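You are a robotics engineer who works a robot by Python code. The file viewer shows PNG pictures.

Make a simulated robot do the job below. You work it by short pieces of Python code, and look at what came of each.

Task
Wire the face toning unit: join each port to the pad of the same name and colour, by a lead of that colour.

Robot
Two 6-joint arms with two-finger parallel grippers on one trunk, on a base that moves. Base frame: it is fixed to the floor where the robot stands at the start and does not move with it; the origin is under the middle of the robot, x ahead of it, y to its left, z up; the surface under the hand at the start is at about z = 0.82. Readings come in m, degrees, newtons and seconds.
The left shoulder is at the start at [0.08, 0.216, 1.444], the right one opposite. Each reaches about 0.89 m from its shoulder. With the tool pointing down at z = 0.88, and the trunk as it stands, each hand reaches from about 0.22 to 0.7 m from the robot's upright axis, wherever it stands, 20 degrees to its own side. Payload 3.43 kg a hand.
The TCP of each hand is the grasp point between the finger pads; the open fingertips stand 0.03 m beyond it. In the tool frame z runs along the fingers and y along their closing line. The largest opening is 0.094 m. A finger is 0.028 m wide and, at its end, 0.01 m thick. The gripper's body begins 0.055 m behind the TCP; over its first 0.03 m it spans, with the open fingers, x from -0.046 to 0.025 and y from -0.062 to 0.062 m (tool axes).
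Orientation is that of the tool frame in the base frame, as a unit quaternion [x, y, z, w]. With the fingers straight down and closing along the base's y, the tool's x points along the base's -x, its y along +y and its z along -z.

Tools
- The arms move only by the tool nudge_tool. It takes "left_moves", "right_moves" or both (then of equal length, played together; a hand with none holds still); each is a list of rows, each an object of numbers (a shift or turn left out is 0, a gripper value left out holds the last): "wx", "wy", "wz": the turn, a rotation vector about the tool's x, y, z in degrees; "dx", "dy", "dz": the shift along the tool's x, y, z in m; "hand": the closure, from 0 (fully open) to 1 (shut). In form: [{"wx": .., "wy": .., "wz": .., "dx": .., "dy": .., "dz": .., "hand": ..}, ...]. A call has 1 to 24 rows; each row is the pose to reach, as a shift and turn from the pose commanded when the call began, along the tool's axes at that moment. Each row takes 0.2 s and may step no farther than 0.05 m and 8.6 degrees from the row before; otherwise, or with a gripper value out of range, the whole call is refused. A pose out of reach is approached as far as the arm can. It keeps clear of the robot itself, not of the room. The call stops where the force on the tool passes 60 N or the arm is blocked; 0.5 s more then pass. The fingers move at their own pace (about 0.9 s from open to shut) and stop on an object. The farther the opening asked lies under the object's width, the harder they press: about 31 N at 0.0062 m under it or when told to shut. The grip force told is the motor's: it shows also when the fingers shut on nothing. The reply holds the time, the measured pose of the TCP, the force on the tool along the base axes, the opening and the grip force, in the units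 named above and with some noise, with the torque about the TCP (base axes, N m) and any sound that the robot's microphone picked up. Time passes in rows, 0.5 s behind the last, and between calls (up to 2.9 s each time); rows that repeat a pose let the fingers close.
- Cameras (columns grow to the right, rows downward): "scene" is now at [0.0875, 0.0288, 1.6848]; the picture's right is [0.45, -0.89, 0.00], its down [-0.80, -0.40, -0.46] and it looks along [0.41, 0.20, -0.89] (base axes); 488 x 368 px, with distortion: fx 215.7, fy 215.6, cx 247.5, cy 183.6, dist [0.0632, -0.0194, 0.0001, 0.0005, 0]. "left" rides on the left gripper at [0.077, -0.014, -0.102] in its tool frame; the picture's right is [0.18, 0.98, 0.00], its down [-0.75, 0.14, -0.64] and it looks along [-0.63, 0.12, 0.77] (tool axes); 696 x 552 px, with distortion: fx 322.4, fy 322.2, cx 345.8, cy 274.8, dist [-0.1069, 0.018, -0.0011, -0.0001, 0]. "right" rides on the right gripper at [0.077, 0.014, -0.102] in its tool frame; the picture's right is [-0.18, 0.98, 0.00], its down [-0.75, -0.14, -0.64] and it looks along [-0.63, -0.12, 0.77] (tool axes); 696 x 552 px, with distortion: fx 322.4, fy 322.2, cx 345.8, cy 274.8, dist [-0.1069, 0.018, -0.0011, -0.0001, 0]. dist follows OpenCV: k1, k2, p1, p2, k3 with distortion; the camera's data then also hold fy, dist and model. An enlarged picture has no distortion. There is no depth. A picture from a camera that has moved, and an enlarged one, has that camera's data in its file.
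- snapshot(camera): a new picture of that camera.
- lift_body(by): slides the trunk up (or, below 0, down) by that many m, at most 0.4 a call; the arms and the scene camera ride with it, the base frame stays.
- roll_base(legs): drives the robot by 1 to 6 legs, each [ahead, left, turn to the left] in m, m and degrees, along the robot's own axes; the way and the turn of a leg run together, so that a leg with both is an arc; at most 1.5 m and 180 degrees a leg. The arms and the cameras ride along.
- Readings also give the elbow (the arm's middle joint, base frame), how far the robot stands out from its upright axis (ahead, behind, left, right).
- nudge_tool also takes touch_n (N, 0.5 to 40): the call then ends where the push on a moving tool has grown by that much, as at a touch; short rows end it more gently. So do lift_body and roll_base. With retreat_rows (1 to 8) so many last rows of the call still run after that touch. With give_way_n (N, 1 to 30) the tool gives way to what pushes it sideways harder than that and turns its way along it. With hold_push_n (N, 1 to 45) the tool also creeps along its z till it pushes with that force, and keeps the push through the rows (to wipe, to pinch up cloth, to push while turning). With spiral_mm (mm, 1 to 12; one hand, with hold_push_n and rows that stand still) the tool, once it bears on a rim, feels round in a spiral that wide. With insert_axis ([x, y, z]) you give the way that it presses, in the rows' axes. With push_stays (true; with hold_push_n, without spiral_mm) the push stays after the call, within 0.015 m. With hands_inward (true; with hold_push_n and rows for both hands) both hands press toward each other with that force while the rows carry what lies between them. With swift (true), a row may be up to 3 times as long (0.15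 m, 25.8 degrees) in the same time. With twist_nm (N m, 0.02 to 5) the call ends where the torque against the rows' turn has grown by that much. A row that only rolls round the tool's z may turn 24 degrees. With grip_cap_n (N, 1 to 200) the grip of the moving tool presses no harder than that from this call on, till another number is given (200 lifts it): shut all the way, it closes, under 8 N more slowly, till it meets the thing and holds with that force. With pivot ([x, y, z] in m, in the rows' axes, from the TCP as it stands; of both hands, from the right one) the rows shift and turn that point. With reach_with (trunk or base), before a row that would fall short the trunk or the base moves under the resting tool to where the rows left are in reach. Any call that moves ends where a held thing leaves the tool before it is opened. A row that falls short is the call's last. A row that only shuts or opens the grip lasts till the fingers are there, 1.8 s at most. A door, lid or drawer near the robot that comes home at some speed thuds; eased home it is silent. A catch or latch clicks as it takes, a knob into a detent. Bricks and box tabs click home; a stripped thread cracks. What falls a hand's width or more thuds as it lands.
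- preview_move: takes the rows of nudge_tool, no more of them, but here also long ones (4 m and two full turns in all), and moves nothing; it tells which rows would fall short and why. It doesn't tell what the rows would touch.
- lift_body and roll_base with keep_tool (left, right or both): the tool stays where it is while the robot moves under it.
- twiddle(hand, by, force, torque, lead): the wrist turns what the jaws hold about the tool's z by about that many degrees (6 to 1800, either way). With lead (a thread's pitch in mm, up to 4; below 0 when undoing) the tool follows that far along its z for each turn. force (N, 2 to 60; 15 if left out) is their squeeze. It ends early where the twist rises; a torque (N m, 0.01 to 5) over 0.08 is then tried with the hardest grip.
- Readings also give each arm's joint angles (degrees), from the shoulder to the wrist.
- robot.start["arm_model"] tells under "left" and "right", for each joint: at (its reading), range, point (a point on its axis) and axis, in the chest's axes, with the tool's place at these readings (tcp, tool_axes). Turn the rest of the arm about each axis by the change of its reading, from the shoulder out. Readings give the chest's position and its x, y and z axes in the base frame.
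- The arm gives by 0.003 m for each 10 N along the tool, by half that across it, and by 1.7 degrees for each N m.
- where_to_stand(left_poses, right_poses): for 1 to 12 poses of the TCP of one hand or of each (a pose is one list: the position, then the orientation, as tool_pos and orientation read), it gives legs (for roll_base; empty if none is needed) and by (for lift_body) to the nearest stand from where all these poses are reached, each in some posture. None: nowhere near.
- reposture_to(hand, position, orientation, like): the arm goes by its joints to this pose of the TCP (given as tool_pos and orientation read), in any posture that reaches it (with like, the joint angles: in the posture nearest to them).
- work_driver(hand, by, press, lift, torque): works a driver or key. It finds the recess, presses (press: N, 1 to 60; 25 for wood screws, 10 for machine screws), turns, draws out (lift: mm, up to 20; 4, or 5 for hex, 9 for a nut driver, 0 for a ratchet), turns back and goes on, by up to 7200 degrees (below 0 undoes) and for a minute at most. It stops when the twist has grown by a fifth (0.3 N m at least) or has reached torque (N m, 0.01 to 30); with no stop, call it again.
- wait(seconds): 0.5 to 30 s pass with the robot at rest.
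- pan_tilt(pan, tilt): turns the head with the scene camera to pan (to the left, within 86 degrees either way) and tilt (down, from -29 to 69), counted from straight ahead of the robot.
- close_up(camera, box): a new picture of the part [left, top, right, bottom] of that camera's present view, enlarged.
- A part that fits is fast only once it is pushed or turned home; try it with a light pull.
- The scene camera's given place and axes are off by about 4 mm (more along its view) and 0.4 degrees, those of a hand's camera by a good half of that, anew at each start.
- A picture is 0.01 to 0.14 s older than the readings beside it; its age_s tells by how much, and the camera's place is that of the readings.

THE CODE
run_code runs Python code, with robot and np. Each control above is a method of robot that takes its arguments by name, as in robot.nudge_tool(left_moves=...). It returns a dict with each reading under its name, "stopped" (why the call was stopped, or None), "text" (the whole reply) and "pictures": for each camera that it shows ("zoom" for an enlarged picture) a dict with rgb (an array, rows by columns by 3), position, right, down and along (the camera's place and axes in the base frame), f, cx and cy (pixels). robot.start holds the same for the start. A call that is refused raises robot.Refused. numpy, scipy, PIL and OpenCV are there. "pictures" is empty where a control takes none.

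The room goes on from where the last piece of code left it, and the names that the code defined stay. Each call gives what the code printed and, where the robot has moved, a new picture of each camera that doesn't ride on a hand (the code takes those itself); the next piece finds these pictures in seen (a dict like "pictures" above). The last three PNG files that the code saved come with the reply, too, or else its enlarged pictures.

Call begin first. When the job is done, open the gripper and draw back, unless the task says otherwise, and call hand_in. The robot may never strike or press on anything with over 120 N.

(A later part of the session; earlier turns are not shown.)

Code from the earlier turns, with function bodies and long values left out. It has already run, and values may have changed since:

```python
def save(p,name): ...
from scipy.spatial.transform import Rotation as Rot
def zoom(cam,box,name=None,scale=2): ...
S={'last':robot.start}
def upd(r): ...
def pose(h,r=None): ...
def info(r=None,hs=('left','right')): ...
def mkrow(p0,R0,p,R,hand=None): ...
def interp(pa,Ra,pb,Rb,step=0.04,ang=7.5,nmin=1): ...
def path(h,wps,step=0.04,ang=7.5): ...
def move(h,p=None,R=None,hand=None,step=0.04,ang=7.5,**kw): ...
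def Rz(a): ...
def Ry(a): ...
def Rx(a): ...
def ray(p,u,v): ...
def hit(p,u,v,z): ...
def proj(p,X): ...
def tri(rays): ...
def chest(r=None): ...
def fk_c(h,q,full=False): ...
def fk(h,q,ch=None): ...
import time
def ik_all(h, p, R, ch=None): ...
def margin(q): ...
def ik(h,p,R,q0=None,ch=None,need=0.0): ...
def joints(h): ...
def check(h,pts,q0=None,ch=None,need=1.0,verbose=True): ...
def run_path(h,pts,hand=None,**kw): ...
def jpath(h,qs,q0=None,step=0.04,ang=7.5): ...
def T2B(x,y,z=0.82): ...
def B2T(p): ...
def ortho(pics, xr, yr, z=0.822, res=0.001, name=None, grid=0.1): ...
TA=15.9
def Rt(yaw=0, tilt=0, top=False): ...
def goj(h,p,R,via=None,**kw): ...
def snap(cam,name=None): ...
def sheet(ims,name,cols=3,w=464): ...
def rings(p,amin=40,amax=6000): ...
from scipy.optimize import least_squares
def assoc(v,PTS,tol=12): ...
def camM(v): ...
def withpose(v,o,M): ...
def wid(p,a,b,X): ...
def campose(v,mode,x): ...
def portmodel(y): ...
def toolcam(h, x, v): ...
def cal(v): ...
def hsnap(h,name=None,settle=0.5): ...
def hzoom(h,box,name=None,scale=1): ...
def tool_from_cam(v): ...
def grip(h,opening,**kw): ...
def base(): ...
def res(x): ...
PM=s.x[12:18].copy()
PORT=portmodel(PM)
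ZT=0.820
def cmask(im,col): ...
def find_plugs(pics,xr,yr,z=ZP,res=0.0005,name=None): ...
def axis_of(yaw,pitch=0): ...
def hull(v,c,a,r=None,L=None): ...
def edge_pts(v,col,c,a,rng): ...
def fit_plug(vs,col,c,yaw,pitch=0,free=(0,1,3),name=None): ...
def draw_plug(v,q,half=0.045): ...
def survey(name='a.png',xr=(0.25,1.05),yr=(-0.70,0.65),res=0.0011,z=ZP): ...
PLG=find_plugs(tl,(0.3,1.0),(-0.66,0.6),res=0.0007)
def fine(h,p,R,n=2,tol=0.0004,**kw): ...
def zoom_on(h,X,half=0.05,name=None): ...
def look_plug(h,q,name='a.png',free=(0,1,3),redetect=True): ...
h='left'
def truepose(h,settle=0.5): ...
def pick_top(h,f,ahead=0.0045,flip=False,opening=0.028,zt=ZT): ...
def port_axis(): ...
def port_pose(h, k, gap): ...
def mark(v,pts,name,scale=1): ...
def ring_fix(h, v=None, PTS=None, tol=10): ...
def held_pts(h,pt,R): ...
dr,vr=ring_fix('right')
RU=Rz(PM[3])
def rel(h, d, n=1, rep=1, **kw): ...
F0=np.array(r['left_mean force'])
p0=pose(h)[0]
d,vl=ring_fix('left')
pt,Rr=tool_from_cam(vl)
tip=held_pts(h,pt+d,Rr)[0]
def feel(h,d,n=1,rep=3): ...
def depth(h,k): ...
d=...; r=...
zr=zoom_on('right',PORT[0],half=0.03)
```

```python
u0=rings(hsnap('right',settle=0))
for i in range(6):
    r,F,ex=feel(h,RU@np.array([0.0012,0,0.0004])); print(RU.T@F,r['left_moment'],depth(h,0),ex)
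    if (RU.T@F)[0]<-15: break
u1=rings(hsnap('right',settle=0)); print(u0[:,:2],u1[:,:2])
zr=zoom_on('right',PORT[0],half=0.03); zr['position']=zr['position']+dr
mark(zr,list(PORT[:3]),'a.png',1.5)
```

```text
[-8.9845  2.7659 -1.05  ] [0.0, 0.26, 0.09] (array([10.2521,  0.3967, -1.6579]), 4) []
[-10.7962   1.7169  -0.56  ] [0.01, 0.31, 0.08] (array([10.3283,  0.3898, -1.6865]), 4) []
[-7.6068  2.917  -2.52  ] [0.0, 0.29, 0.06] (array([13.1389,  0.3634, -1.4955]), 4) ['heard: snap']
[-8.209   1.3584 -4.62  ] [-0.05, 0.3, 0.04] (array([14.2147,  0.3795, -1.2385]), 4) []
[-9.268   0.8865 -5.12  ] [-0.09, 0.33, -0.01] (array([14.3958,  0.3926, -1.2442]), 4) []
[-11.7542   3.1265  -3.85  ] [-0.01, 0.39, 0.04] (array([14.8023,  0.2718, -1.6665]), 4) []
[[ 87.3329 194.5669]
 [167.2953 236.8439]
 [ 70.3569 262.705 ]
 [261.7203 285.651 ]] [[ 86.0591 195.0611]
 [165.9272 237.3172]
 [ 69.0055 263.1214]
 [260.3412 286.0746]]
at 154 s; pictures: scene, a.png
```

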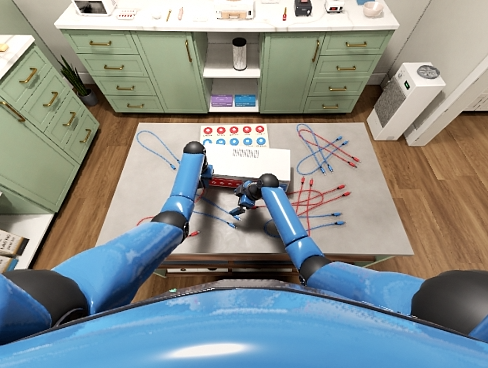

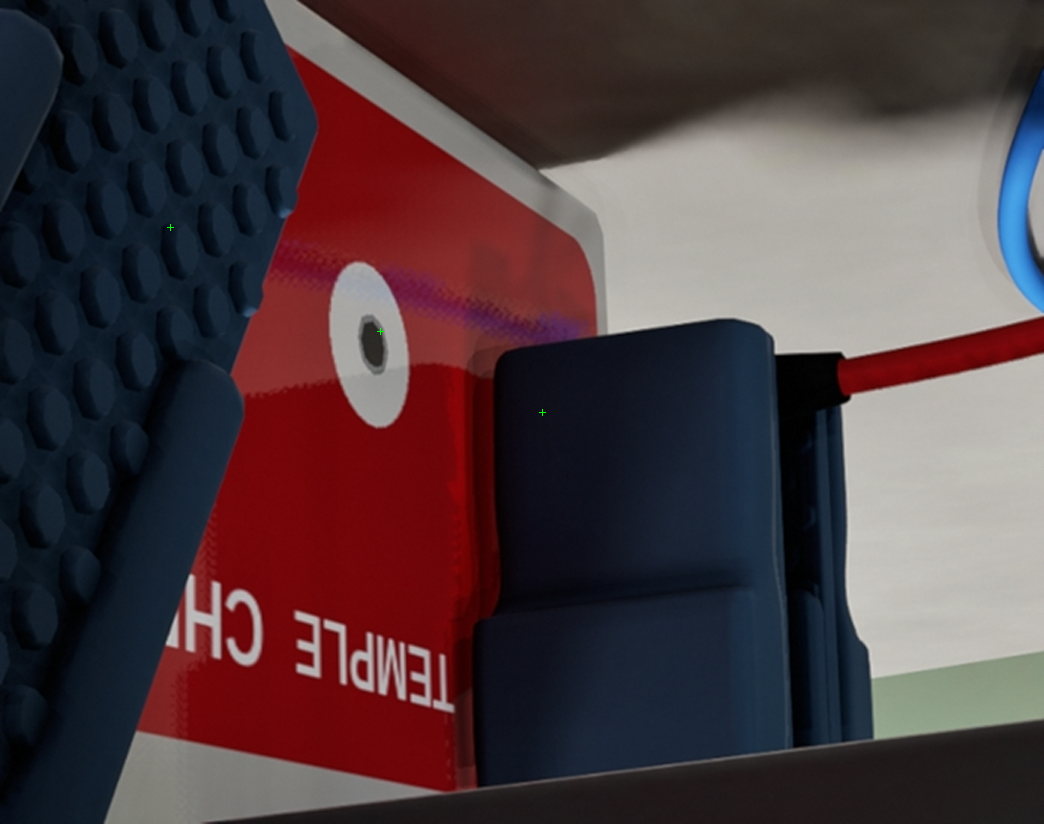

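```python
def relax(h,target=np.zeros(3),k=0.00045,n=6,tol=1.2,verbose=True):
    r,F,ex=feel(h,[0,0,0])
    for i in range(n):
        e=F-target
        if np.linalg.norm(e)<tol: break
        r,F,ex=feel(h,np.clip(e*k,-0.004,0.004))
        if verbose: print(' relax',F,ex)
    return F
relax(h)
print(depth(h,0))
relax(h,target=port_axis()*3.0,tol=1.0,n=3); print('pulled',depth(h,0))
relax(h)
grip(h,0.024); upd(robot.wait(seconds=0.5))
move(h,pose(h)[0]+[0,0,0.03],step=0.01); 
move(h,pose(h)[0]+np.array([0,0,0.03])-port_axis()*0.02)
upd(robot.wait(seconds=0.5))
zr=zoom_on('right',PORT[0],half=0.05,name='a.png'); vl=hsnap('left','l.png',0)
```

```text
relax [-5.61  1.35 -3.22] []
 relax [-0.75 -1.98 -1.61] []
 relax [ 0.06 -1.39 -1.57] []
 relax [0.73 1.66 0.12] []
 relax [1.85 1.32 0.93] []
 relax [0.79 0.15 1.78] []
(array([14.7623,  0.3103, -1.325 ]), 4)
 relax [ 0.33 -2.04 -1.12] []
 relax [ 3.16 -0.05 -0.76] []
pulled (array([14.6613,  0.2912, -1.5797]), 4)
 relax [ 0.31 -0.57 -1.03] []
 relax [ 0.98  2.2  -1.42] []
 relax [-0.4   0.67  0.87] []
at 172 s; pictures: scene, a.png, l.png
```

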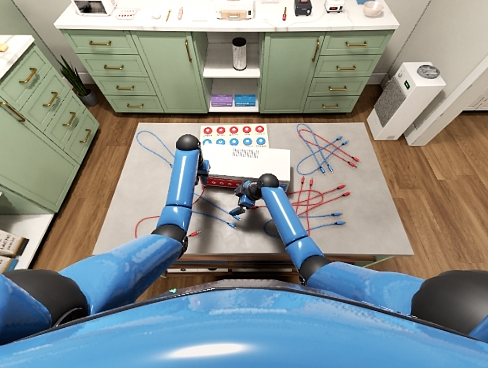

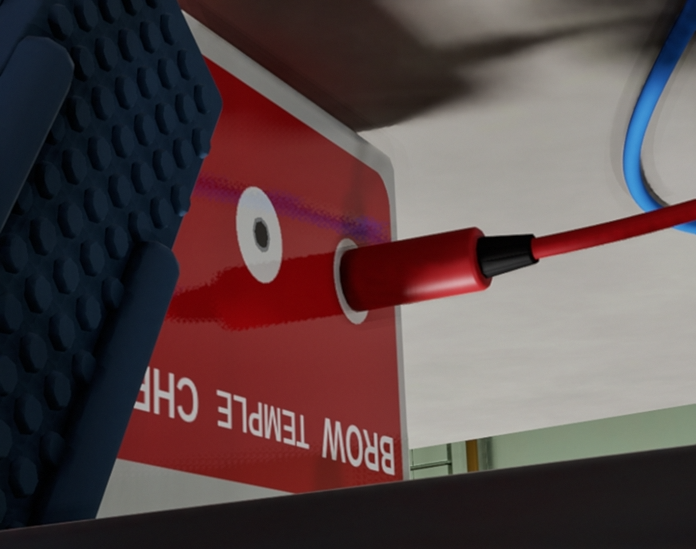

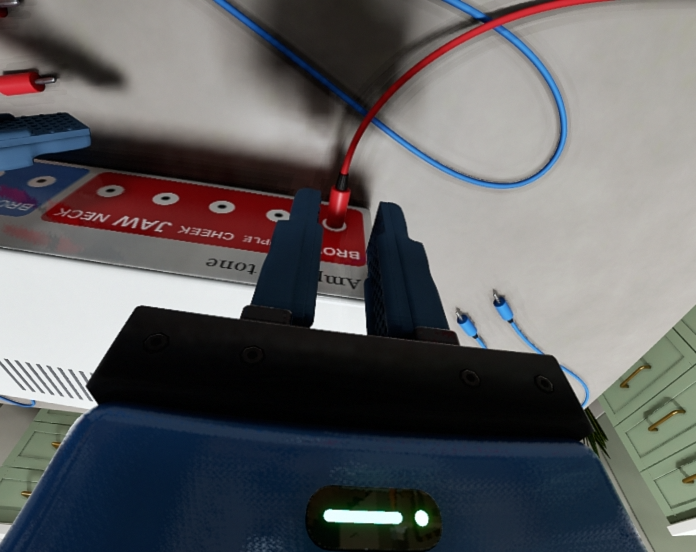

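```python
QPARK=[80,10,0,100,0,-108,0]
def park(h):
    p,R=pose(h)
    if p[2]<0.95:
        pts=path(h,[(np.r_[p[:2],0.95],R)])
        if check(h,pts,verbose=False) is not None: run_path(h,pts)
    q=joints(h); q1=np.array([q[0],10,0,100,0,-108,q[6]*0.5]); pts=jpath(h,[q1,QPARK])
    z=min(a[0][2] for a in pts)
    assert z>0.925,z
    return run_path(h,pts)
move('right',T2B(0.45,-0.05,0.95),Rt(60,20)); park('right'); park('left')
tl=survey('a.png',xr=(0.25,1.02),yr=(-0.25,0.65),res=0.001)
```

```text
at 184 s; pictures: scene, a.png
```

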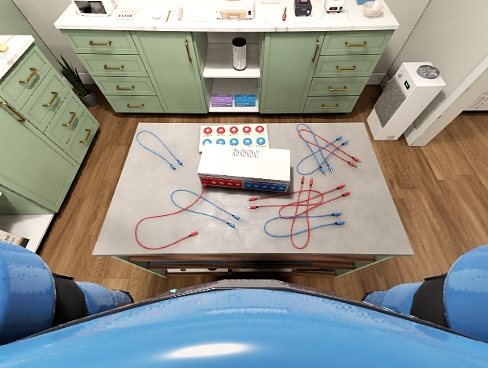

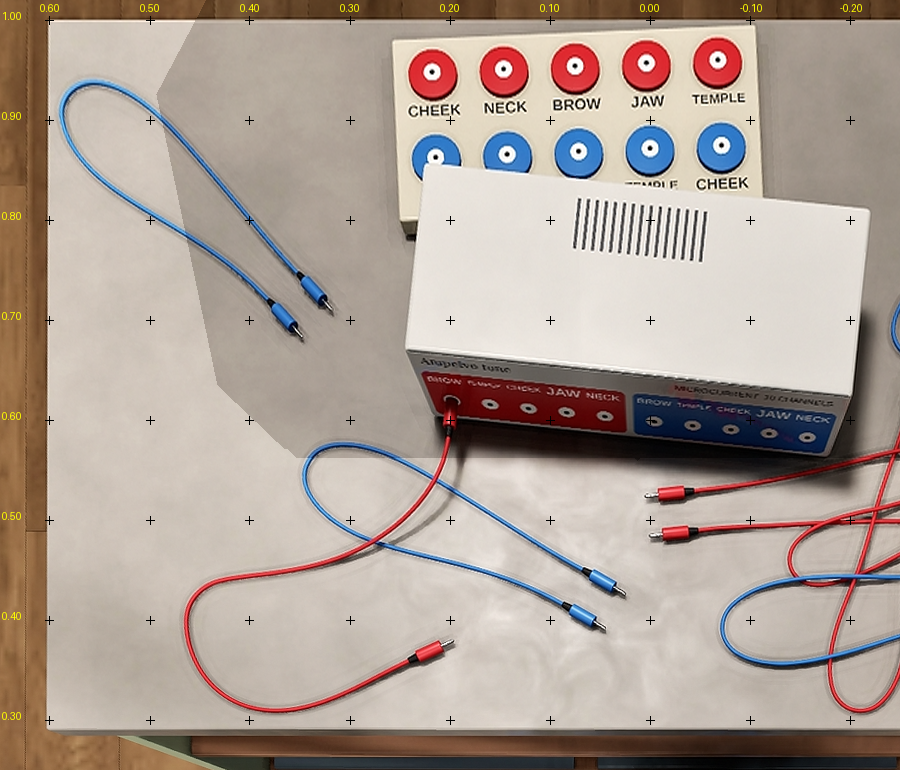

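```python
print(S['last']['stands out'],base(),S['last']['chest position'])
def chest_at(x,y,hd,z): return T2B(x,y,z),Rz(TA+hd)
def quality(h,pts,ch,q0=None):
    # worst joint margin along a path (deg), elbow counted 15 deg early; returns best over start branches
    best=(-99,None)
    starts=[q for q in ik_all(h,*pts[0],ch) if margin(q)>0] if q0 is None else [np.array(q0)]
    for q in starts:
        qs=q.copy(); m=99
        for p,R in pts:
            s=ik_all(h,p,R,ch)
            if not s: m=-99; break
            qn=min(s,key=lambda a:np.abs(a-q).max())
            if np.abs(qn-q).max()>40: m=-99; break
            q=qn; m=min(m,margin(q),q[3]-20,abs(q[5])-8)
            if m<best[0]: break
        if m>best[0]: best=(m,qs)
    return best
def dense(wps,step=0.04,ang=12):
    out=[wps[0]]
    for a,b in zip(wps[:-1],wps[1:]): out+=interp(np.array(a[0]),a[1],np.array(b[0]),b[1],step,ang)
    return out
def plan_stand(h,wps,xs,ys,hd=0,zs=np.arange(1.15,1.505,0.05),top=4,cap=12):
    pts=dense(wps); res=[]; b=base(); zc=S['last']['chest position'][2]
    for x in xs:
        for y in ys:
            for z in zs:
                m,q=quality(h,pts,chest_at(x,y,hd,z))
                if m>0: res.append((min(m,cap)+0.1*min(m,25)-3*abs(y-b[1])-3*abs(z-zc),m,x,y,z,q))
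    res.sort(key=lambda a:-a[0])
    for a in res[:top]: print('margin %.1f x %.2f y %.2f z %.2f'%a[1:5],a[5].round(0))
    return res[0][2:] if res else None
w=[(T2B(0.72,0.353,0.90),Rt(-137,0)),(T2B(0.72,0.353,0.85),Rt(-137,0)),(T2B(0.72,0.353,0.98),Rt(-137,0)),(T2B(0.68,-0.13,0.98),Rt(-96,0)),(T2B(0.68,-0.13,0.955),Rt(-96,0))]
plan_stand('left',w,[0,0.03],np.arange(-0.2,0.4,0.05))
plan_stand('left',w[:3],[0,0.03],np.arange(-0.2,0.4,0.05))
```

```text
[0.305, 0.364, 0.676, 0.673] [ 0.0005 -0.0044  0.    ] [0.0001, -0.0004, 1.4639]
margin 7.6 x 0.03 y 0.15 z 1.35 [  -1.   47.    0.   44.    0.  -92. -136.]
margin 6.4 x 0.03 y 0.10 z 1.35 [   4.   48.    0.   44.    0.  -91. -141.]
margin 7.1 x 0.03 y 0.30 z 1.30 [ -15.   53.    0.   42.    0.  -95. -122.]
margin 5.7 x 0.03 y -0.00 z 1.30 [  13.   51.    0.   46.    0.  -97. -150.]
at 184 s; pictures: none, as the robot has not moved
```

```python
run_path('left',jpath('left',[[60,10,0,95,0,-108,-70],[60,5,0,92,0,-95,-150]])); print(B2T(pose('left')[0]))
g1=hsnap('left','a.png')
run_path('left',jpath('left',[[75,5,0,85,0,-105,-155]])); print(B2T(pose('left')[0]))
g2=hsnap('left','b.png')
```

```text
[0.2776 0.5557 0.9053]
[0.1619 0.5365 0.8716]
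at 192 s; pictures: scene, a.png, b.png
```

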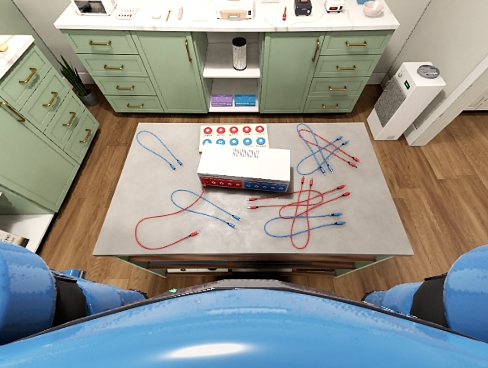

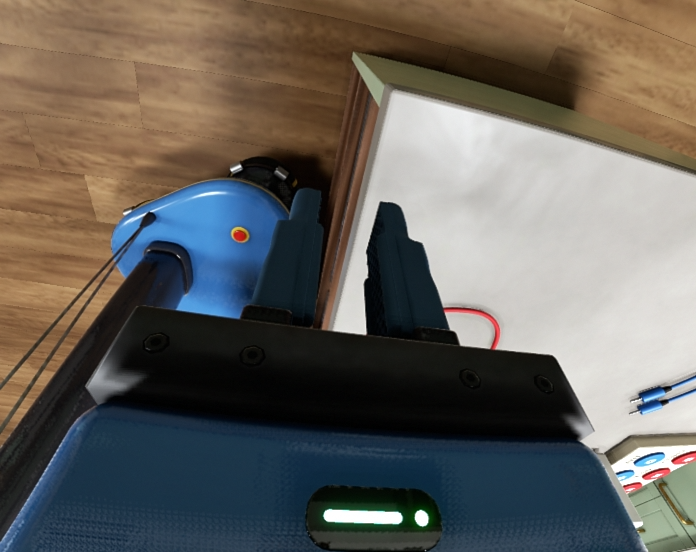

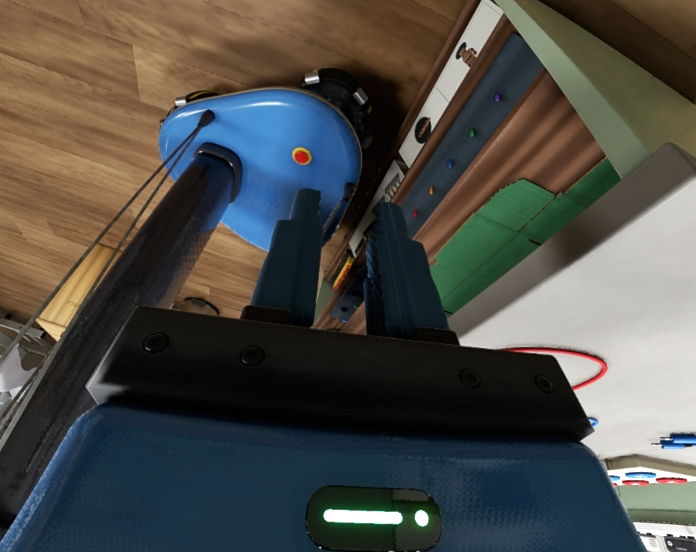

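```python
for n,v,uv,zs in [('wheel front g2',g2,(373,132),(0.05,0.1,0.15)),('base front g2',g2,(362,160),(0.15,0.2,0.25)),('wheel g1',g1,(298,183),(0.05,0.1,0.15)),('corner g1',g1,(354,52),(0,)),('wheel side',g1,(262,156),(0.05,0.1)),('shelf g1',g1,(336,160),(0.05,0.1,0.3)),('top g1',g1,(385,86),(0.79,0.82))]:
    print(n,[B2T(hit(v,*uv,z)) for z in zs])
print(B2T(tri([ray(g1,240,235),ray(g2,302,156)])[0]),B2T(tri([ray(g1,281,173),ray(g2,361,96)])[0]),B2T(tri([ray(g1,237,170),ray(g2,312,80)])[0]))
pts=jpath('left',[[85,10,0,100,0,-108,-120],QPARK]); print(np.array([B2T(a[0]) for a in pts])[::3])
run_path('left',pts)
```

```text
wheel front g2 [array([0.2434, 0.1509, 0.05  ]), array([0.2378, 0.1776, 0.1   ]), array([0.2322, 0.2043, 0.15  ])]
base front g2 [array([0.2366, 0.1132, 0.15  ]), array([0.2308, 0.1456, 0.2   ]), array([0.225, 0.178, 0.25 ])]
wheel g1 [array([0.2103, 0.214 , 0.05  ]), array([0.213 , 0.2357, 0.1   ]), array([0.2157, 0.2573, 0.15  ])]
corner g1 [array([0.3119, 0.5909, 0.    ])]
wheel side [array([0.0956, 0.2806, 0.05  ]), array([0.1043, 0.2987, 0.1   ])]
shelf g1 [array([0.314 , 0.3067, 0.05  ]), array([0.3113, 0.3235, 0.1   ]), array([0.3005, 0.3906, 0.3   ])]
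top g1 [array([0.2949, 0.6058, 0.79  ]), array([0.2904, 0.6089, 0.82  ])]
[0.0825 0.1325 0.2622] [0.1686 0.2853 0.1652] [0.0445 0.2634 0.1392]
[[0.1587 0.5515 0.8857]
 [0.1411 0.5952 0.9325]
 [0.117  0.631  0.9826]
 [0.1238 0.6303 0.9826]
 [0.1305 0.6295 0.9826]
 [0.1373 0.6287 0.9826]
 [0.1441 0.6277 0.9826]
 [0.1509 0.6266 0.9826]]
at 197 s; pictures: scene
```

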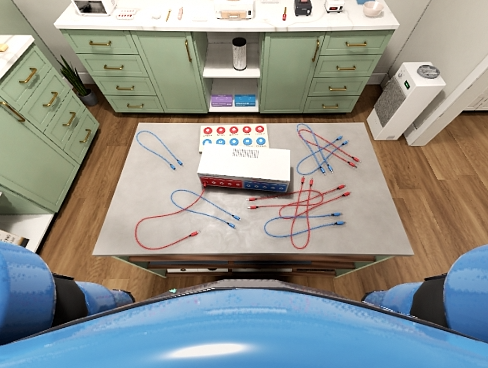

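```python
def base_to(x,y,hd=0,keep=None,tol=0.006):
    b=base(); d=Rz(-b[2])@np.array([x-b[0],y-b[1],0]); dh=(hd-b[2]+180)%360-180
    if np.hypot(d[0],d[1])<tol and abs(dh)<0.6: return
    kw=dict(keep_tool=keep) if keep else {}
    r=upd(robot.roll_base(legs=[[float(d[0]),float(d[1]),float(dh)]],**kw))
    if r['stopped']: print('BASE STOPPED',r['stopped'])
    print('base',base()); return r
def trunk_to(z,keep=None):
    dz=z-S['last']['chest position'][2]
    if abs(dz)<0.006: return
    kw=dict(keep_tool=keep) if keep else {}
    r=upd(robot.lift_body(by=float(dz),**kw))
    if r['stopped']: print('TRUNK STOPPED',r['stopped'])
    return r
def goj(h,p,R,via=None,q=None,zfloor=None,dry=False,**kw):
    q=ik(h,p,R,joints(h) if q is None else q,need=0.5)
    assert q is not None,'no ik'
    pts=jpath(h,(via or [])+[q]); pts[-1]=(np.array(p,float),R)
    zmin=min(a[0][2] for a in pts); print('q',q.round(0),'zmin %.3f'%zmin)
    assert zmin>(zfloor or min(p[2],pose(h)[0][2])-0.02)
    if dry: return pts
    return run_path(h,pts,**kw)
base_to(0.01,0.17)
h='left'; grip(h,0.08)
c=(PLG[12]['c']+PLG[13]['c'])/2; print(c)
run_path(h,jpath(h,[[10,35,0,70,0,-105,-130]])); print(B2T(pose(h)[0]))
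trunk_to(1.30); print(B2T(pose(h)[0])) if False else None
```

```text
base [0.0118 0.1754 0.2   ]
[0.7195 0.3536 0.8257]
[0.6376 0.4864 1.0313]
at 210 s; pictures: scene
```

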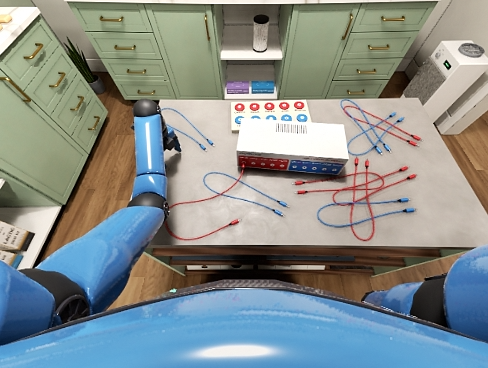

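```python
info()
def over_table(p,m=0.11):
    t=B2T(p); return 0.29-m<t[0]<1.0+m and -0.645-m<t[1]<0.61+m
def trunk_to(z,keep=None):
    dz=z-S['last']['chest position'][2]
    if abs(dz)<0.006: return
    for hh in ('left','right'):
        p=pose(hh)[0]
        if dz<0 and hh!=keep and keep!='both' and over_table(p): assert p[2]+dz>0.885,(hh,p,dz)
    kw=dict(keep_tool=keep) if keep else {}
    r=upd(robot.lift_body(by=float(dz),**kw))
    if r['stopped']: print('TRUNK STOPPED',r['stopped'])
    return r
QPARK=[92,10,0,100,0,-108,0]
run_path('right',jpath('right',[QPARK]))
pts=path(h,[(pose(h)[0]+[0,0,0.03],None),(T2B(c[0],c[1],0.90),Rt(-137,0))]); print(check(h,pts))
run_path(h,pts); grip(h,0.09)
f1=look_plug(h,PLG[12],'a.png'); f2=look_plug(h,PLG[13],'b.png'); hsnap(h,'l.png',0); info(hs=[h])
```

```text
t=210.1 stopped=None
 left p=[0.4791, 0.6432, 0.8672] q=[0.789, 0.615, 0.003, -0.002] F=[-0.8, -0.7, 0.9] M=[0.0, 0.02, 0.0] open=0.0798 g=0.0 j=[9.8, 35.3, 0.0, 69.8, -0.2, -104.9, -129.7]
 right p=[0.2769, -0.3898, 0.8178] q=[0.529, 0.848, -0.009, 0.019] F=[-0.1, 0.4, -0.4] M=[-0.02, -0.01, -0.01] open=0.0938 g=0.2 j=[80.4, 9.8, 0.0, 100.2, 0.2, -107.6, -0.6]
[  -3.429    52.9611    0.       42.5841   -0.0007  -95.5337 -133.5199]
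plug blue [0.7324 0.3373 0.8257] yaw -137.8 pitch 0.0 n 61 err 0.13
plug blue [0.7056 0.3672 0.8257] yaw -138.0 pitch 0.0 n 46 err 0.08
t=214.6 stopped=None
 left p=[0.5961, 0.5407, 0.9005] q=[0.87, 0.493, -0.001, 0.0] F=[-0.1, -0.2, 0.3] M=[-0.03, 0.0, -0.04] open=0.0900 g=0.0 j=[-3.2, 53.2, 0.0, 42.0, 0.0, -95.0, -133.5]
at 215 s; pictures: scene, a.png, b.png, l.png
```

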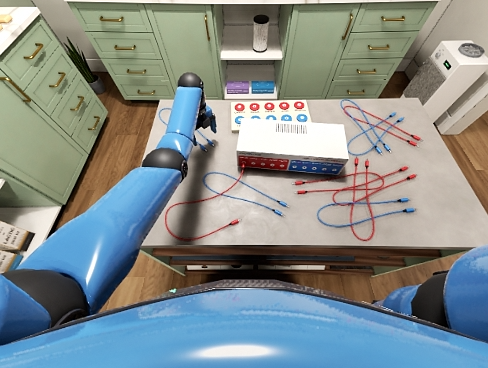

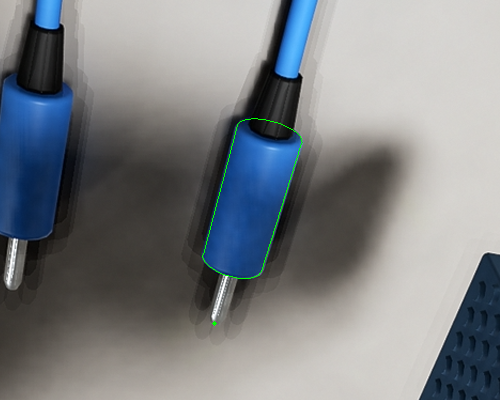

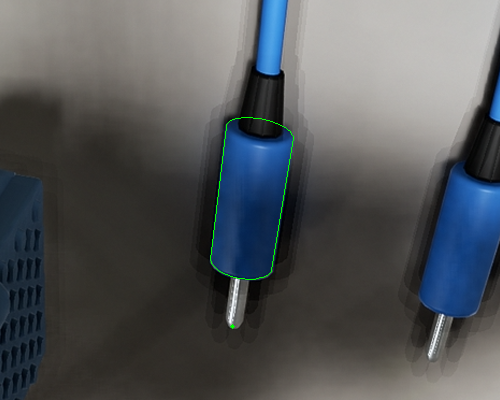

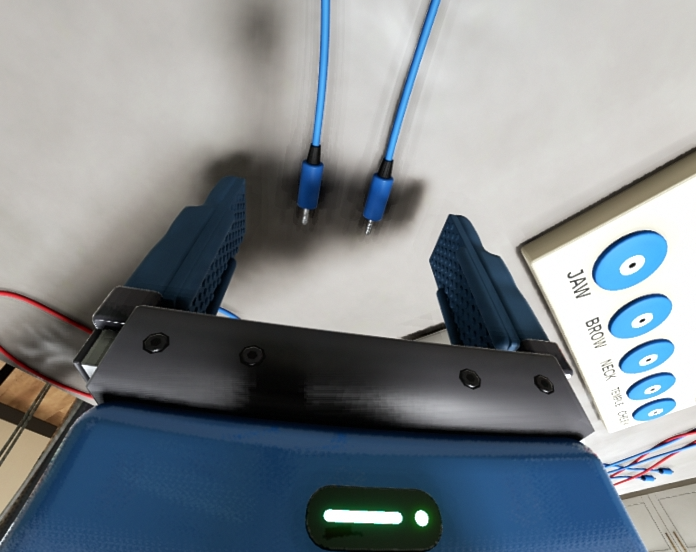

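```python
c=(f1['c']+f2['c'])/2; yaw=(f1['yaw']+f2['yaw'])/2; R=Rt(yaw,0)
grip(h,0.07)
fine(h,T2B(c[0],c[1],0.87),R)
r=run_path(h,interp(*pose(h),T2B(c[0],c[1],0.8512),R,step=0.004),touch_n=5)
rows=[dict(hand=float(x)) for x in np.linspace(0.3,0.76,10)]+[dict(hand=1.0)]*3
r=upd(robot.nudge_tool(left_moves=rows)); info(hs=[h])
move(h,pose(h)[0]+[0,0,0.03],step=0.015)
trunk_to(1.42)
hsnap(h,'l.png'); info(hs=[h])
```

```text
t=226.5 stopped=None
 left p=[0.5924, 0.5356, 0.8526] q=[0.875, 0.484, -0.002, -0.001] F=[-0.1, -0.5, 1.0] M=[0.02, 0.04, 0.0] open=0.0218 g=31.0 j=[-3.6, 53.7, 0.0, 32.5, 0.0, -86.4, -134.3]
t=230.4 stopped=None
 left p=[0.5919, 0.5337, 1.0028] q=[0.875, 0.484, -0.002, -0.001] F=[0.3, -0.5, -0.4] M=[-0.03, 0.0, 0.03] open=0.0219 g=30.2 j=[-3.6, 51.8, 0.0, 42.0, 0.0, -94.0, -134.3]
at 231 s; pictures: scene, l.png
```

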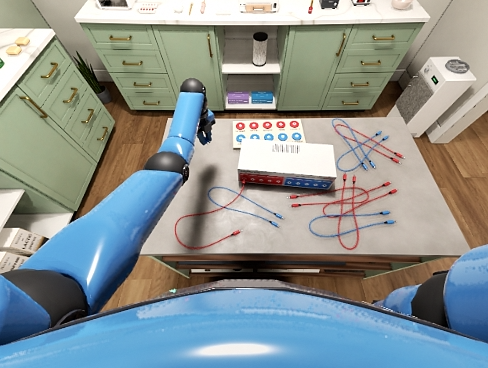

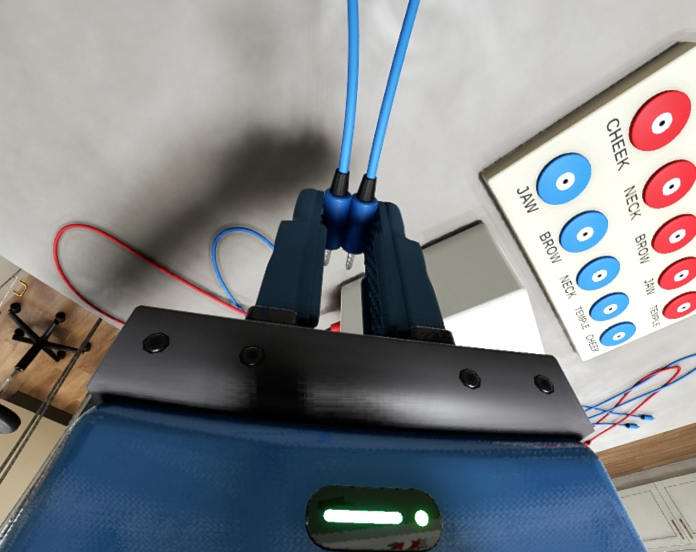

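```python
pts=path(h,[(T2B(0.665,0.30,1.0),Rt(-100,0)),(T2B(0.655,0.18,1.0),Rt(-96,0))],step=0.025); print(check(h,pts))
run_path(h,pts)
base_to(0.005,-0.12); info(hs=[h]); print(B2T(pose(h)[0]))
hsnap(h,'l.png')
```

```text
[-20.6034  45.4794   0.      53.563   -0.0041 -99.0316 -75.3398]
base [ 0.0009 -0.1185 -0.3   ]
t=239.1 stopped=None
 left p=[0.6539, 0.0672, 1.0023] q=[0.643, 0.766, 0.001, 0.003] F=[0.7, 1.1, 0.3] M=[-0.01, 0.0, 0.0] open=0.0219 g=31.2 j=[-20.4, 45.2, 0.0, 54.5, 0.2, -99.3, -75.3]
[ 0.6473 -0.1145  1.0023]
at 240 s; pictures: scene, l.png
```

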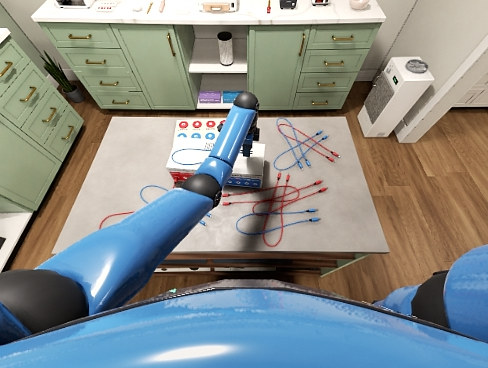

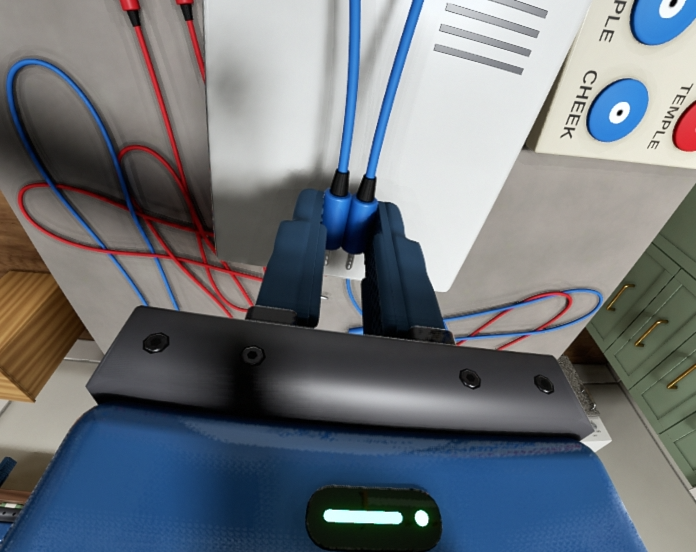

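```python
p,R=pose(h)
move(h,np.r_[p[:2],0.97],step=0.015)
p,R=pose(h)
r=run_path(h,interp(p,R,np.r_[p[:2],0.935],R,step=0.002),touch_n=2.5); print(pose(h)[0])
ZTOP=pose(h)[0][2]-0.031
rel(h,[0,0,0.001])
r=upd(robot.nudge_tool(left_moves=[dict(hand=float(x)) for x in np.linspace(0.76,0.3,8)]))
move(h,pose(h)[0]+[0,0,0.05],step=0.015)
v=hsnap(h,'l.png')
```

```text
STOPPED stopped in row 7 (left hand): the force on the tool changed by as much as was asked; the commanded pose now lies on the row's line, as far along as the tool got
[0.656  0.0665 0.9619]
at 250 s; pictures: scene, l.png
```

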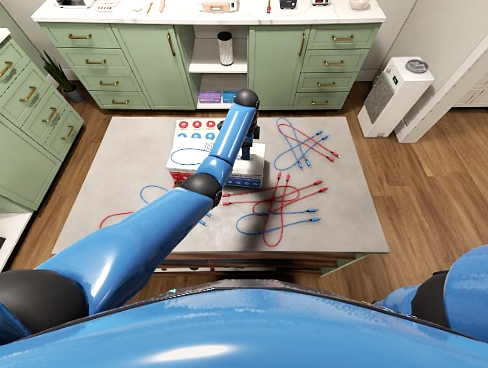

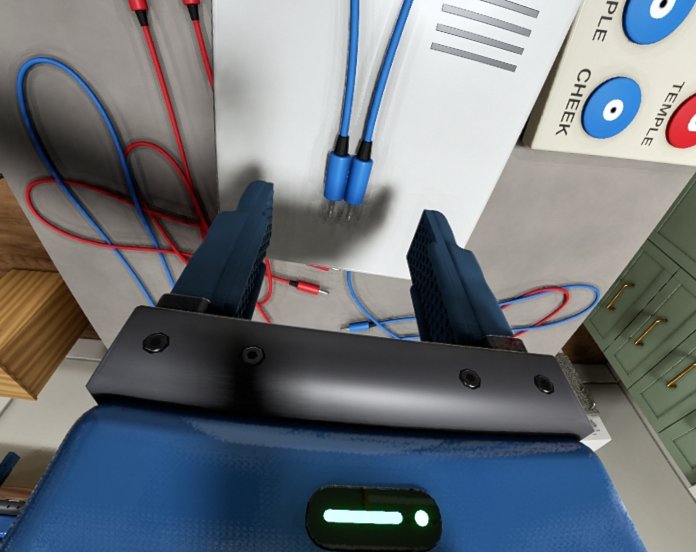

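```python
ZTOP=0.931
move(h,T2B(0.66,-0.04,1.01),Rt(-96,0))
v=hsnap(h)
om=ortho([v],(0.56,0.78),(-0.2,0.15),z=ZTOP+0.003,res=0.0004,name='a.png',grid=0.02)
```

```text
at 252 s; pictures: scene, a.png
```

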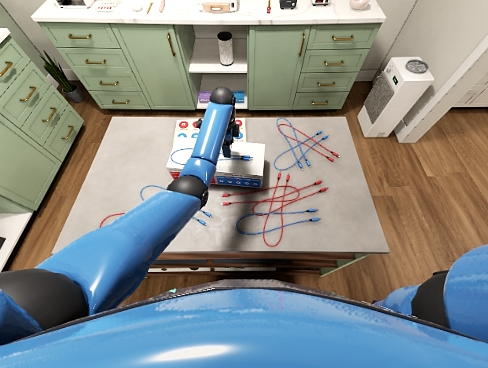

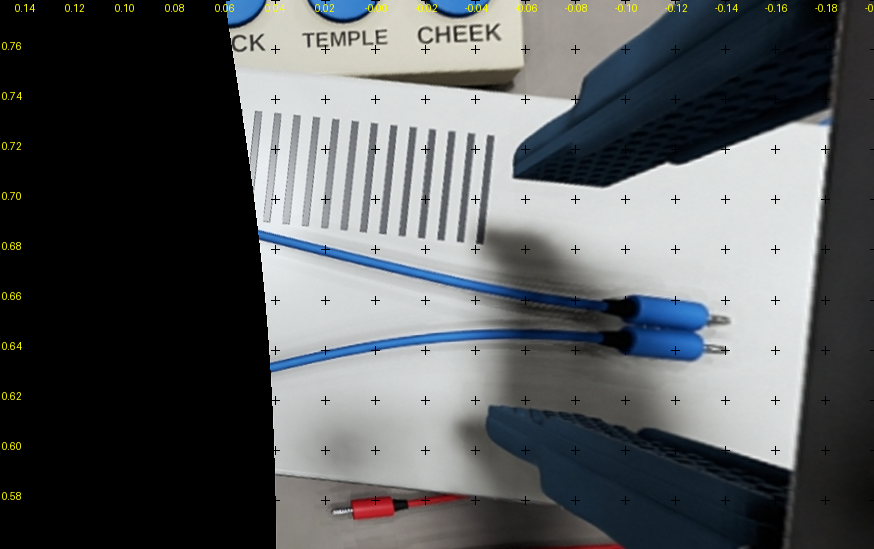

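```python
grip(h,0.0005)
R=Rt(-95,0)
move(h,T2B(0.659,0.018,0.985),R); fine(h,T2B(0.659,0.018,0.975),R)
p,_=pose(h); r=run_path(h,interp(p,R,T2B(0.659,0.018,ZTOP+0.0312),R,step=0.003),touch_n=4)
move(h,T2B(0.651,-0.078,ZTOP+0.0312),R,step=0.008)
upd(robot.nudge_tool(left_moves=[dict(hand=float(x)) for x in np.linspace(0.97,0.86,5)]))
grip(h,0.006)
move(h,pose(h)[0]+[0,0,0.05],step=0.015); grip(h,0.06)
v=hsnap(h,'l.png')
```

```text
at 266 s; pictures: scene, l.png
```

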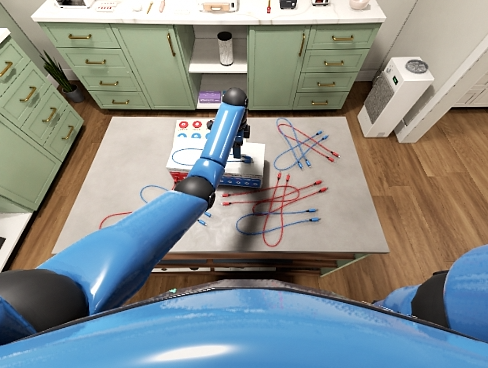

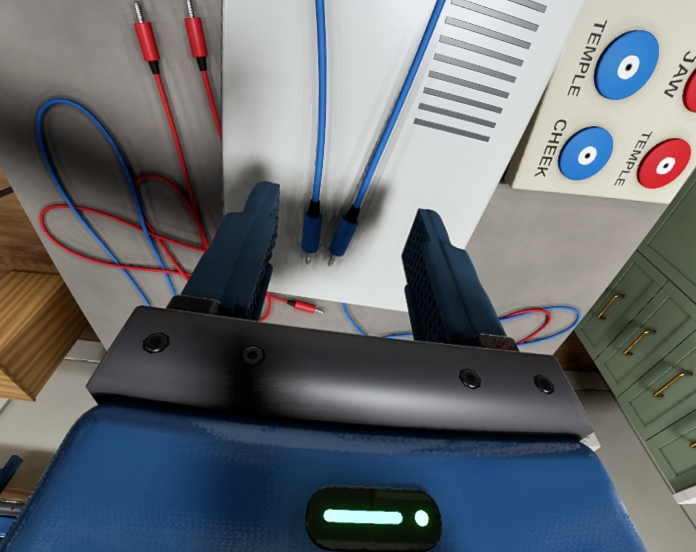

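```python
om=ortho([v],(0.56,0.78),(-0.2,0.05),z=ZTOP+0.003,res=0.0004,name='b.png',grid=0.02)
grip(h,0.0005)
fine(h,T2B(0.657,-0.005,0.98),R)
p,_=pose(h); r=run_path(h,interp(p,R,T2B(0.657,-0.005,ZTOP+0.0312),R,step=0.003),touch_n=4)
move(h,T2B(0.651,-0.085,ZTOP+0.0312),R,step=0.008)
upd(robot.nudge_tool(left_moves=[dict(hand=float(x)) for x in np.linspace(0.97,0.72,10)]))
upd(robot.wait(seconds=1))
grip(h,0.004)
move(h,pose(h)[0]+[0,0,0.05],step=0.015); grip(h,0.08)
v=hsnap(h,'l.png')
```

```text
at 281 s; pictures: scene, b.png, l.png
```

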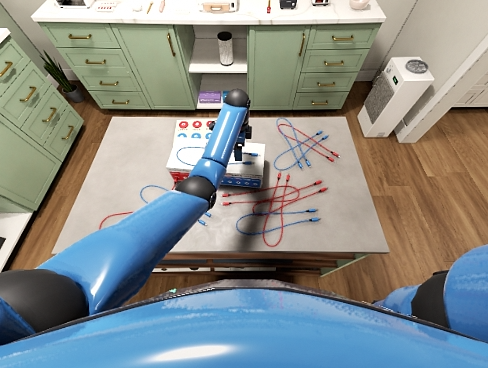

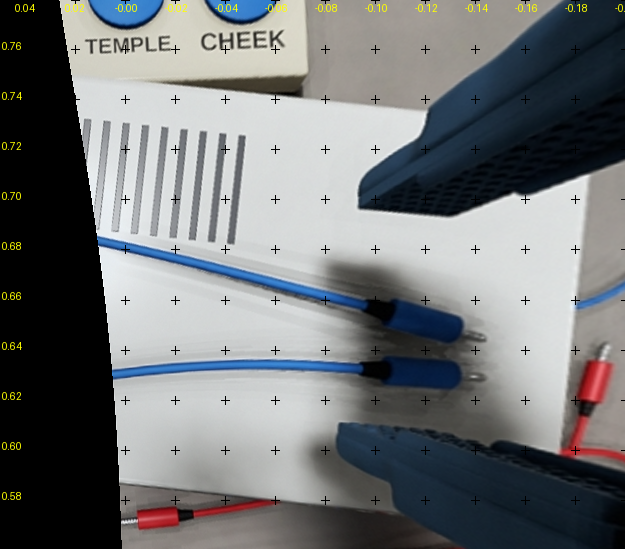

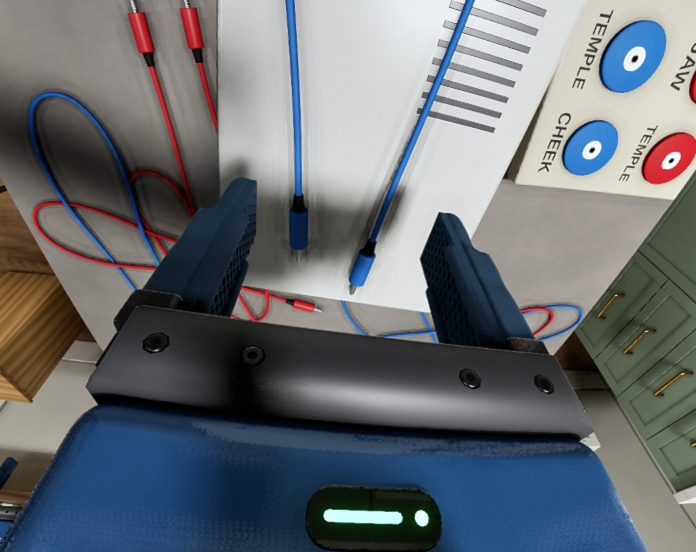

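```python
def slant_pose(c,yaw,th=58,back=0.0035,zc=0.0006):
    # lowest fingertip corner 'back' behind the plug's centre, zc above the table
    R=Rt(yaw,th,top=True); corner=T2B(c[0],c[1],ZT+zc)-axis_of(yaw)*back
    return corner-R@np.array([-0.014,0,0.03]),R
t0=time.time()
for hh,c,yaw in [('right',(0.78,0.5),90),('right',(0.60,0.5),90),('left',(0.78,0.5),90),('right',(0.70,0.5),60),('right',(0.70,0.5),45),('right',(0.70,0.5),120)]:
    p,R=slant_pose(c,yaw); print(hh,c,yaw)
    plan_stand(hh,[(p+[0,0,0.06],R),(p,R)],[1.28],np.arange(-0.3,0.7,0.1),hd=180,top=2,cap=40)
print(time.time()-t0)
```

```text
right (0.78, 0.5) 90
margin 41.2 x 1.28 y -0.10 z 1.35 [  24.   17.    0.   80.  -54.  -74. -110.]
margin 44.6 x 1.28 y -0.20 z 1.30 [  35.   26.    0.   76.  -49.  -69. -120.]
right (0.6, 0.5) 90
margin 24.9 x 1.28 y 0.00 z 1.20 [   8.   47.    0.   57.  -57.  -90. -106.]
margin 24.0 x 1.28 y -0.10 z 1.15 [  17.   54.    0.   52.  -54.  -84. -113.]
left (0.78, 0.5) 90
margin 44.2 x 1.28 y 0.20 z 1.25 [-37.  30.   0.  77.  46. -71. 127.]
margin 44.1 x 1.28 y 0.30 z 1.35 [-28.  19.   0.  77.  53. -70. 111.]
right (0.7, 0.5) 60
margin 8.9 x 1.28 y -0.10 z 1.15 [  20.   55.    0.   49.  -60. -106.  -97.]
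margin 6.5 x 1.28 y 0.00 z 1.25 [  11.   47.    0.   48.  -58. -109.  -84.]
right (0.7, 0.5) 45
right (0.7, 0.5) 120
margin 43.7 x 1.28 y 0.00 z 1.35 [  16.   10.    0.   90.  -43.  -59. -127.]
margin 49.5 x 1.28 y 0.10 z 1.40 [   2.    8.    0.   84.  -53.  -64. -110.]
0.5593259334564209
at 281 s; pictures: none, as the robot has not moved
```

```python
XB={'x':0.005,'hd':0,'ys':np.arange(-0.75,0.66,0.05)}
def cur_stand():
    b=base(); return b[0],b[1],S['last']['chest position'][2]
def follow(h,seq,q):
    # seq of (p,R,ch); returns worst margin and end joints
    m=99
    for p,R,ch in seq:
        s=ik_all(h,p,R,ch)
        if not s: return -99,None
        qn=min(s,key=lambda a:np.abs(a-q).max())
        if np.abs(qn-q).max()>40: return -99,None
        q=qn; m=min(m,margin(q),q[3]-20,abs(q[5])-5)
        if m<-3: return m,None
    return m,q
def restand_seq(h,st):
    x0,y0,z0=cur_stand(); x,y,z=st; p,R=pose(h); hd=XB['hd']
    n=int(max(abs(y-y0),abs(x-x0))/0.04)+1; m=int(abs(z-z0)/0.04)+1
    A=[(p,R,chest_at(x0+(x-x0)*k/n,y0+(y-y0)*k/n,hd,z0)) for k in range(1,n+1)]+[(p,R,chest_at(x,y,hd,z0+(z-z0)*k/m)) for k in range(1,m+1)]
    B=[(p,R,chest_at(x0,y0,hd,z0+(z-z0)*k/m)) for k in range(1,m+1)]+[(p,R,chest_at(x0+(x-x0)*k/n,y0+(y-y0)*k/n,hd,z)) for k in range(1,n+1)]
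    return A,B
def find_restand(h,wps,need=3):
    pts=dense([pose(h)]+wps)[1:]; x0,y0,z0=cur_stand(); q=joints(h); res=[]
    for y in list(XB['ys'])+[y0]:
        for z in list(np.arange(1.15,1.505,0.05))+[z0]:
            ch=chest_at(XB['x'],y,XB['hd'],z)
            if not all(any(margin(a)>need and a[3]>20+need for a in ik_all(h,p,R,ch)) for p,R in (pts[-1],pose(h),pts[len(pts)//2])): continue
            for order,seq in zip('AB',restand_seq(h,(XB['x'],y,z))):
                m1,q1=follow(h,seq,q)
                if m1<min(1,margin(q)-0.5,q[3]-20.5) or q1 is None: continue
                m2,q2=follow(h,[(p,R,ch) for p,R in pts],q1)
                if m2>need: res.append((min(m2,12)+0.1*min(m2,25)-6*abs(y-y0)-6*abs(z-z0),m2,y,z,order)); break
    res.sort(key=lambda a:-a[0]); return res[0] if res else None
def travel(h,wps,step=0.03,ang=7,need=3,**kw):
    wps=[(np.array(p,float),R) for p,R in wps]
    while wps:
        for n in range(len(wps),0,-1):
            m,_=follow(h,[(p,R,chest()) for p,R in dense([pose(h)]+wps[:n])[1:]],joints(h))
            if m>min(need,1.5): st=None; break
            st=find_restand(h,wps[:n],need)
            if st: break
        else: raise RuntimeError('no way to %s'%B2T(wps[0][0]))
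        if st:
            _,m,y,z,order=st; print('restand y %.2f z %.2f margin %.0f for %d wps'%(y,z,m,n))
            if order=='B': trunk_to(z,keep=h)
            r=base_to(XB['x'],y,XB['hd'],keep=h,tol=0.02)
            if r and r['stopped']: raise RuntimeError('base stopped')
            if order=='A': trunk_to(z,keep=h)
        r=run_path(h,path(h,wps[:n],step,ang),**kw)
        if r['stopped'] or r.get('short'): raise RuntimeError('travel stopped')
        wps=wps[n:]
    return r
def TP(x,y,z,yaw,tilt=0,top=False): return (T2B(x,y,z),Rt(yaw,tilt,top))
grip(h,0.06)
travel(h,[TP(0.52,0.05,1.01,-60,8)])
trunk_to(1.50,keep=h)
travel(h,[TP(0.45,0.2,0.97,0),TP(0.38,0.22,0.93,60),TP(0.37,0.22,0.90,115)])
v=hsnap(h,'l.png')
F=find_plugs([v],(0.3,0.5),(0.1,0.35)); print(F)
```

```text
restand y -0.10 z 1.50 margin 12 for 1 wps
[{'col': 'red', 'c': array([0.37  , 0.223 , 0.8257]), 'yaw': np.float64(-65.61761284125208)}, {'col': 'blue', 'c': array([0.4131, 0.3248, 0.8257]), 'yaw': np.float64(77.5372385873658)}, {'col': 'blue', 'c': array([0.41  , 0.289 , 0.8257]), 'yaw': np.float64(83.55296871510093)}]
at 292 s; pictures: scene, l.png
```

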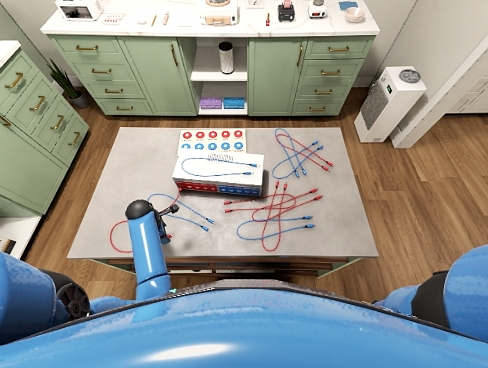

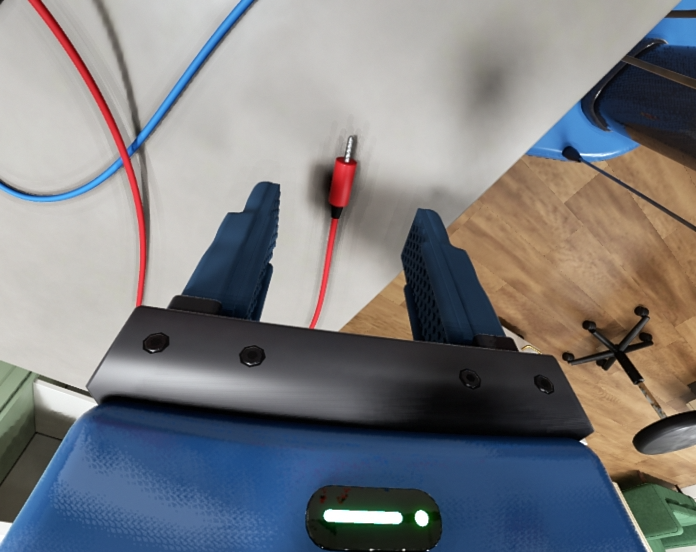

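```python
f=look_plug(h,F[0],'b.png')
pick_top(h,f,ahead=0.0,flip=True)
move(h,pose(h)[0]+[0,0,0.04],step=0.015)
travel(h,[TP(0.38,0.36,0.96,20),TP(0.50,0.47,0.96,-55),TP(0.70,0.40,0.92,-105),TP(0.755,0.41,0.865,-92),TP(0.755,0.52,0.856,-80)])
hsnap(h,'l.png'); info(hs=[h])
```

```text
plug red [0.3703 0.2211 0.8257] yaw -65.2 pitch 0.0 n 57 err 0.17
in hand c [0.0004 0.0005 0.0253] axis [1.     0.0022 0.0008] open 0.0105 g 31.6 F [-0.34, 0.02, -0.37]
Traceback (most recent call last):
  File "code48", line 5, in <module>
    travel(h,[TP(0.38,0.36,0.96,20),TP(0.50,0.47,0.96,-55),TP(0.70,0.40,0.92,-105),TP(0.755,0.41,0.865,-92),TP(0.755,0.52,0.856,-80)])
    ~~~~~~^^^^^^^^^^^^^^^^^^^^^^^^^^^^^^^^^^^^^^^^^^^^^^^^^^^^^^^^^^^^^^^^^^^^^^^^^^^^^^^^^^^^^^^^^^^^^^^^^^^^^^^^^^^^^^^^^^^^^^^^^^^^
  File "code47", line 42, in travel
    else: raise RuntimeError('no way to %s'%B2T(wps[0][0]))
          ^^^^^^^^^^^^^^^^^^^^^^^^^^^^^^^^^^^^^^^^^^^^^^^^^
RuntimeError: no way to [0.7  0.4  0.92]
at 305 s; pictures: scene, b.png
```

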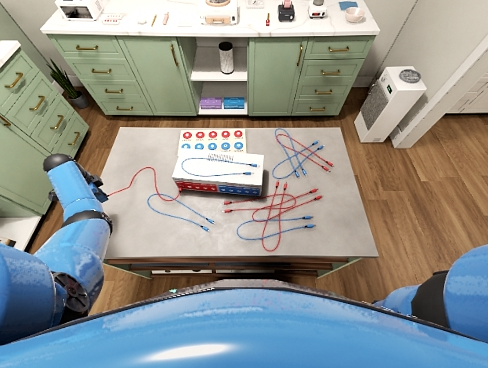

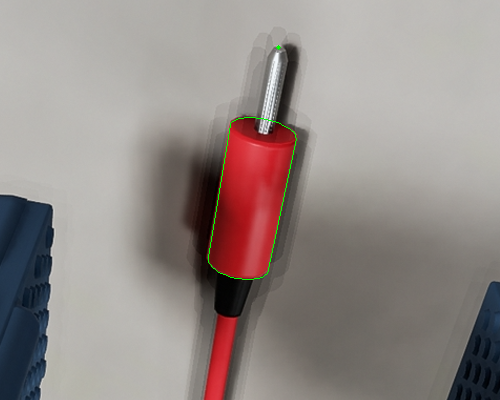

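```python
def travel(h,wps,step=0.03,ang=7,need=3,**kw):
    wps=[(np.array(p,float),R) for p,R in wps]; splits=0
    while wps:
        found=False
        for n in range(len(wps),0,-1):
            m,_=follow(h,[(p,R,chest()) for p,R in dense([pose(h)]+wps[:n])[1:]],joints(h))
            if m>min(need,1.5): st=None; found=True; break
            st=find_restand(h,wps[:n],need)
            if st: found=True; break
        if not found:
            splits+=1
            if splits>8: raise RuntimeError('no way to %s'%B2T(wps[0][0]))
            wps=[interp(*pose(h),*wps[0],9,999,2)[0]]+wps; continue
        if st:
            _,m,y,z,order=st; print('restand y %.2f z %.2f margin %.0f for %d of %d wps'%(y,z,m,n,len(wps)))
            if order=='B': trunk_to(z,keep=h)
            r=base_to(XB['x'],y,XB['hd'],keep=h,tol=0.02)
            if r and r['stopped']: raise RuntimeError('base stopped')
            if order=='A': trunk_to(z,keep=h)
        r=run_path(h,path(h,wps[:n],step,ang),**kw)
        if r['stopped'] or r.get('short'): raise RuntimeError('travel stopped')
        wps=wps[n:]
    return r
def Rlean(yaw,lean,tilt=0):
    # top grip, tool leaning away from the robot by 'lean' about the plug's axis
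    a=axis_of(yaw); R=Rt(yaw,tilt); Q=Rot.from_rotvec(a*np.radians(lean)).as_matrix(); fw=axis_of(XB['hd'])
    return Q@R if ((Q@R)[:,2]@fw>=(Q.T@R)[:,2]@fw) else Q.T@R
def LP(x,y,z,yaw,lean):
    # (x,y,z) is where the plug's centre goes
    R=Rlean(yaw,lean); return (T2B(x,y,z)-R@np.array([0,0,0.0253]),R)
travel(h,[LP(0.70,0.40,0.89,-105,15),LP(0.765,0.41,0.845,-92,15),LP(0.765,0.52,0.833,-80,15)])
hsnap(h,'l.png'); info(hs=[h])
```

```text
restand y 0.05 z 1.45 margin 14 for 1 of 3 wps
base [0.0067 0.0535 0.5   ]
restand y 0.15 z 1.25 margin 18 for 2 of 2 wps
base [ 0.005   0.1455 -0.2   ]
t=321.8 stopped=None
 left p=[0.5869, 0.7047, 0.8579] q=[0.527, 0.84, 0.11, 0.067] F=[0.3, 0.1, -0.2] M=[0.0, -0.01, 0.01] open=0.0105 g=30.5 j=[13.4, 55.3, 0.0, 37.9, 0.6, -78.3, -93.2]
at 322 s; pictures: scene, l.png
```

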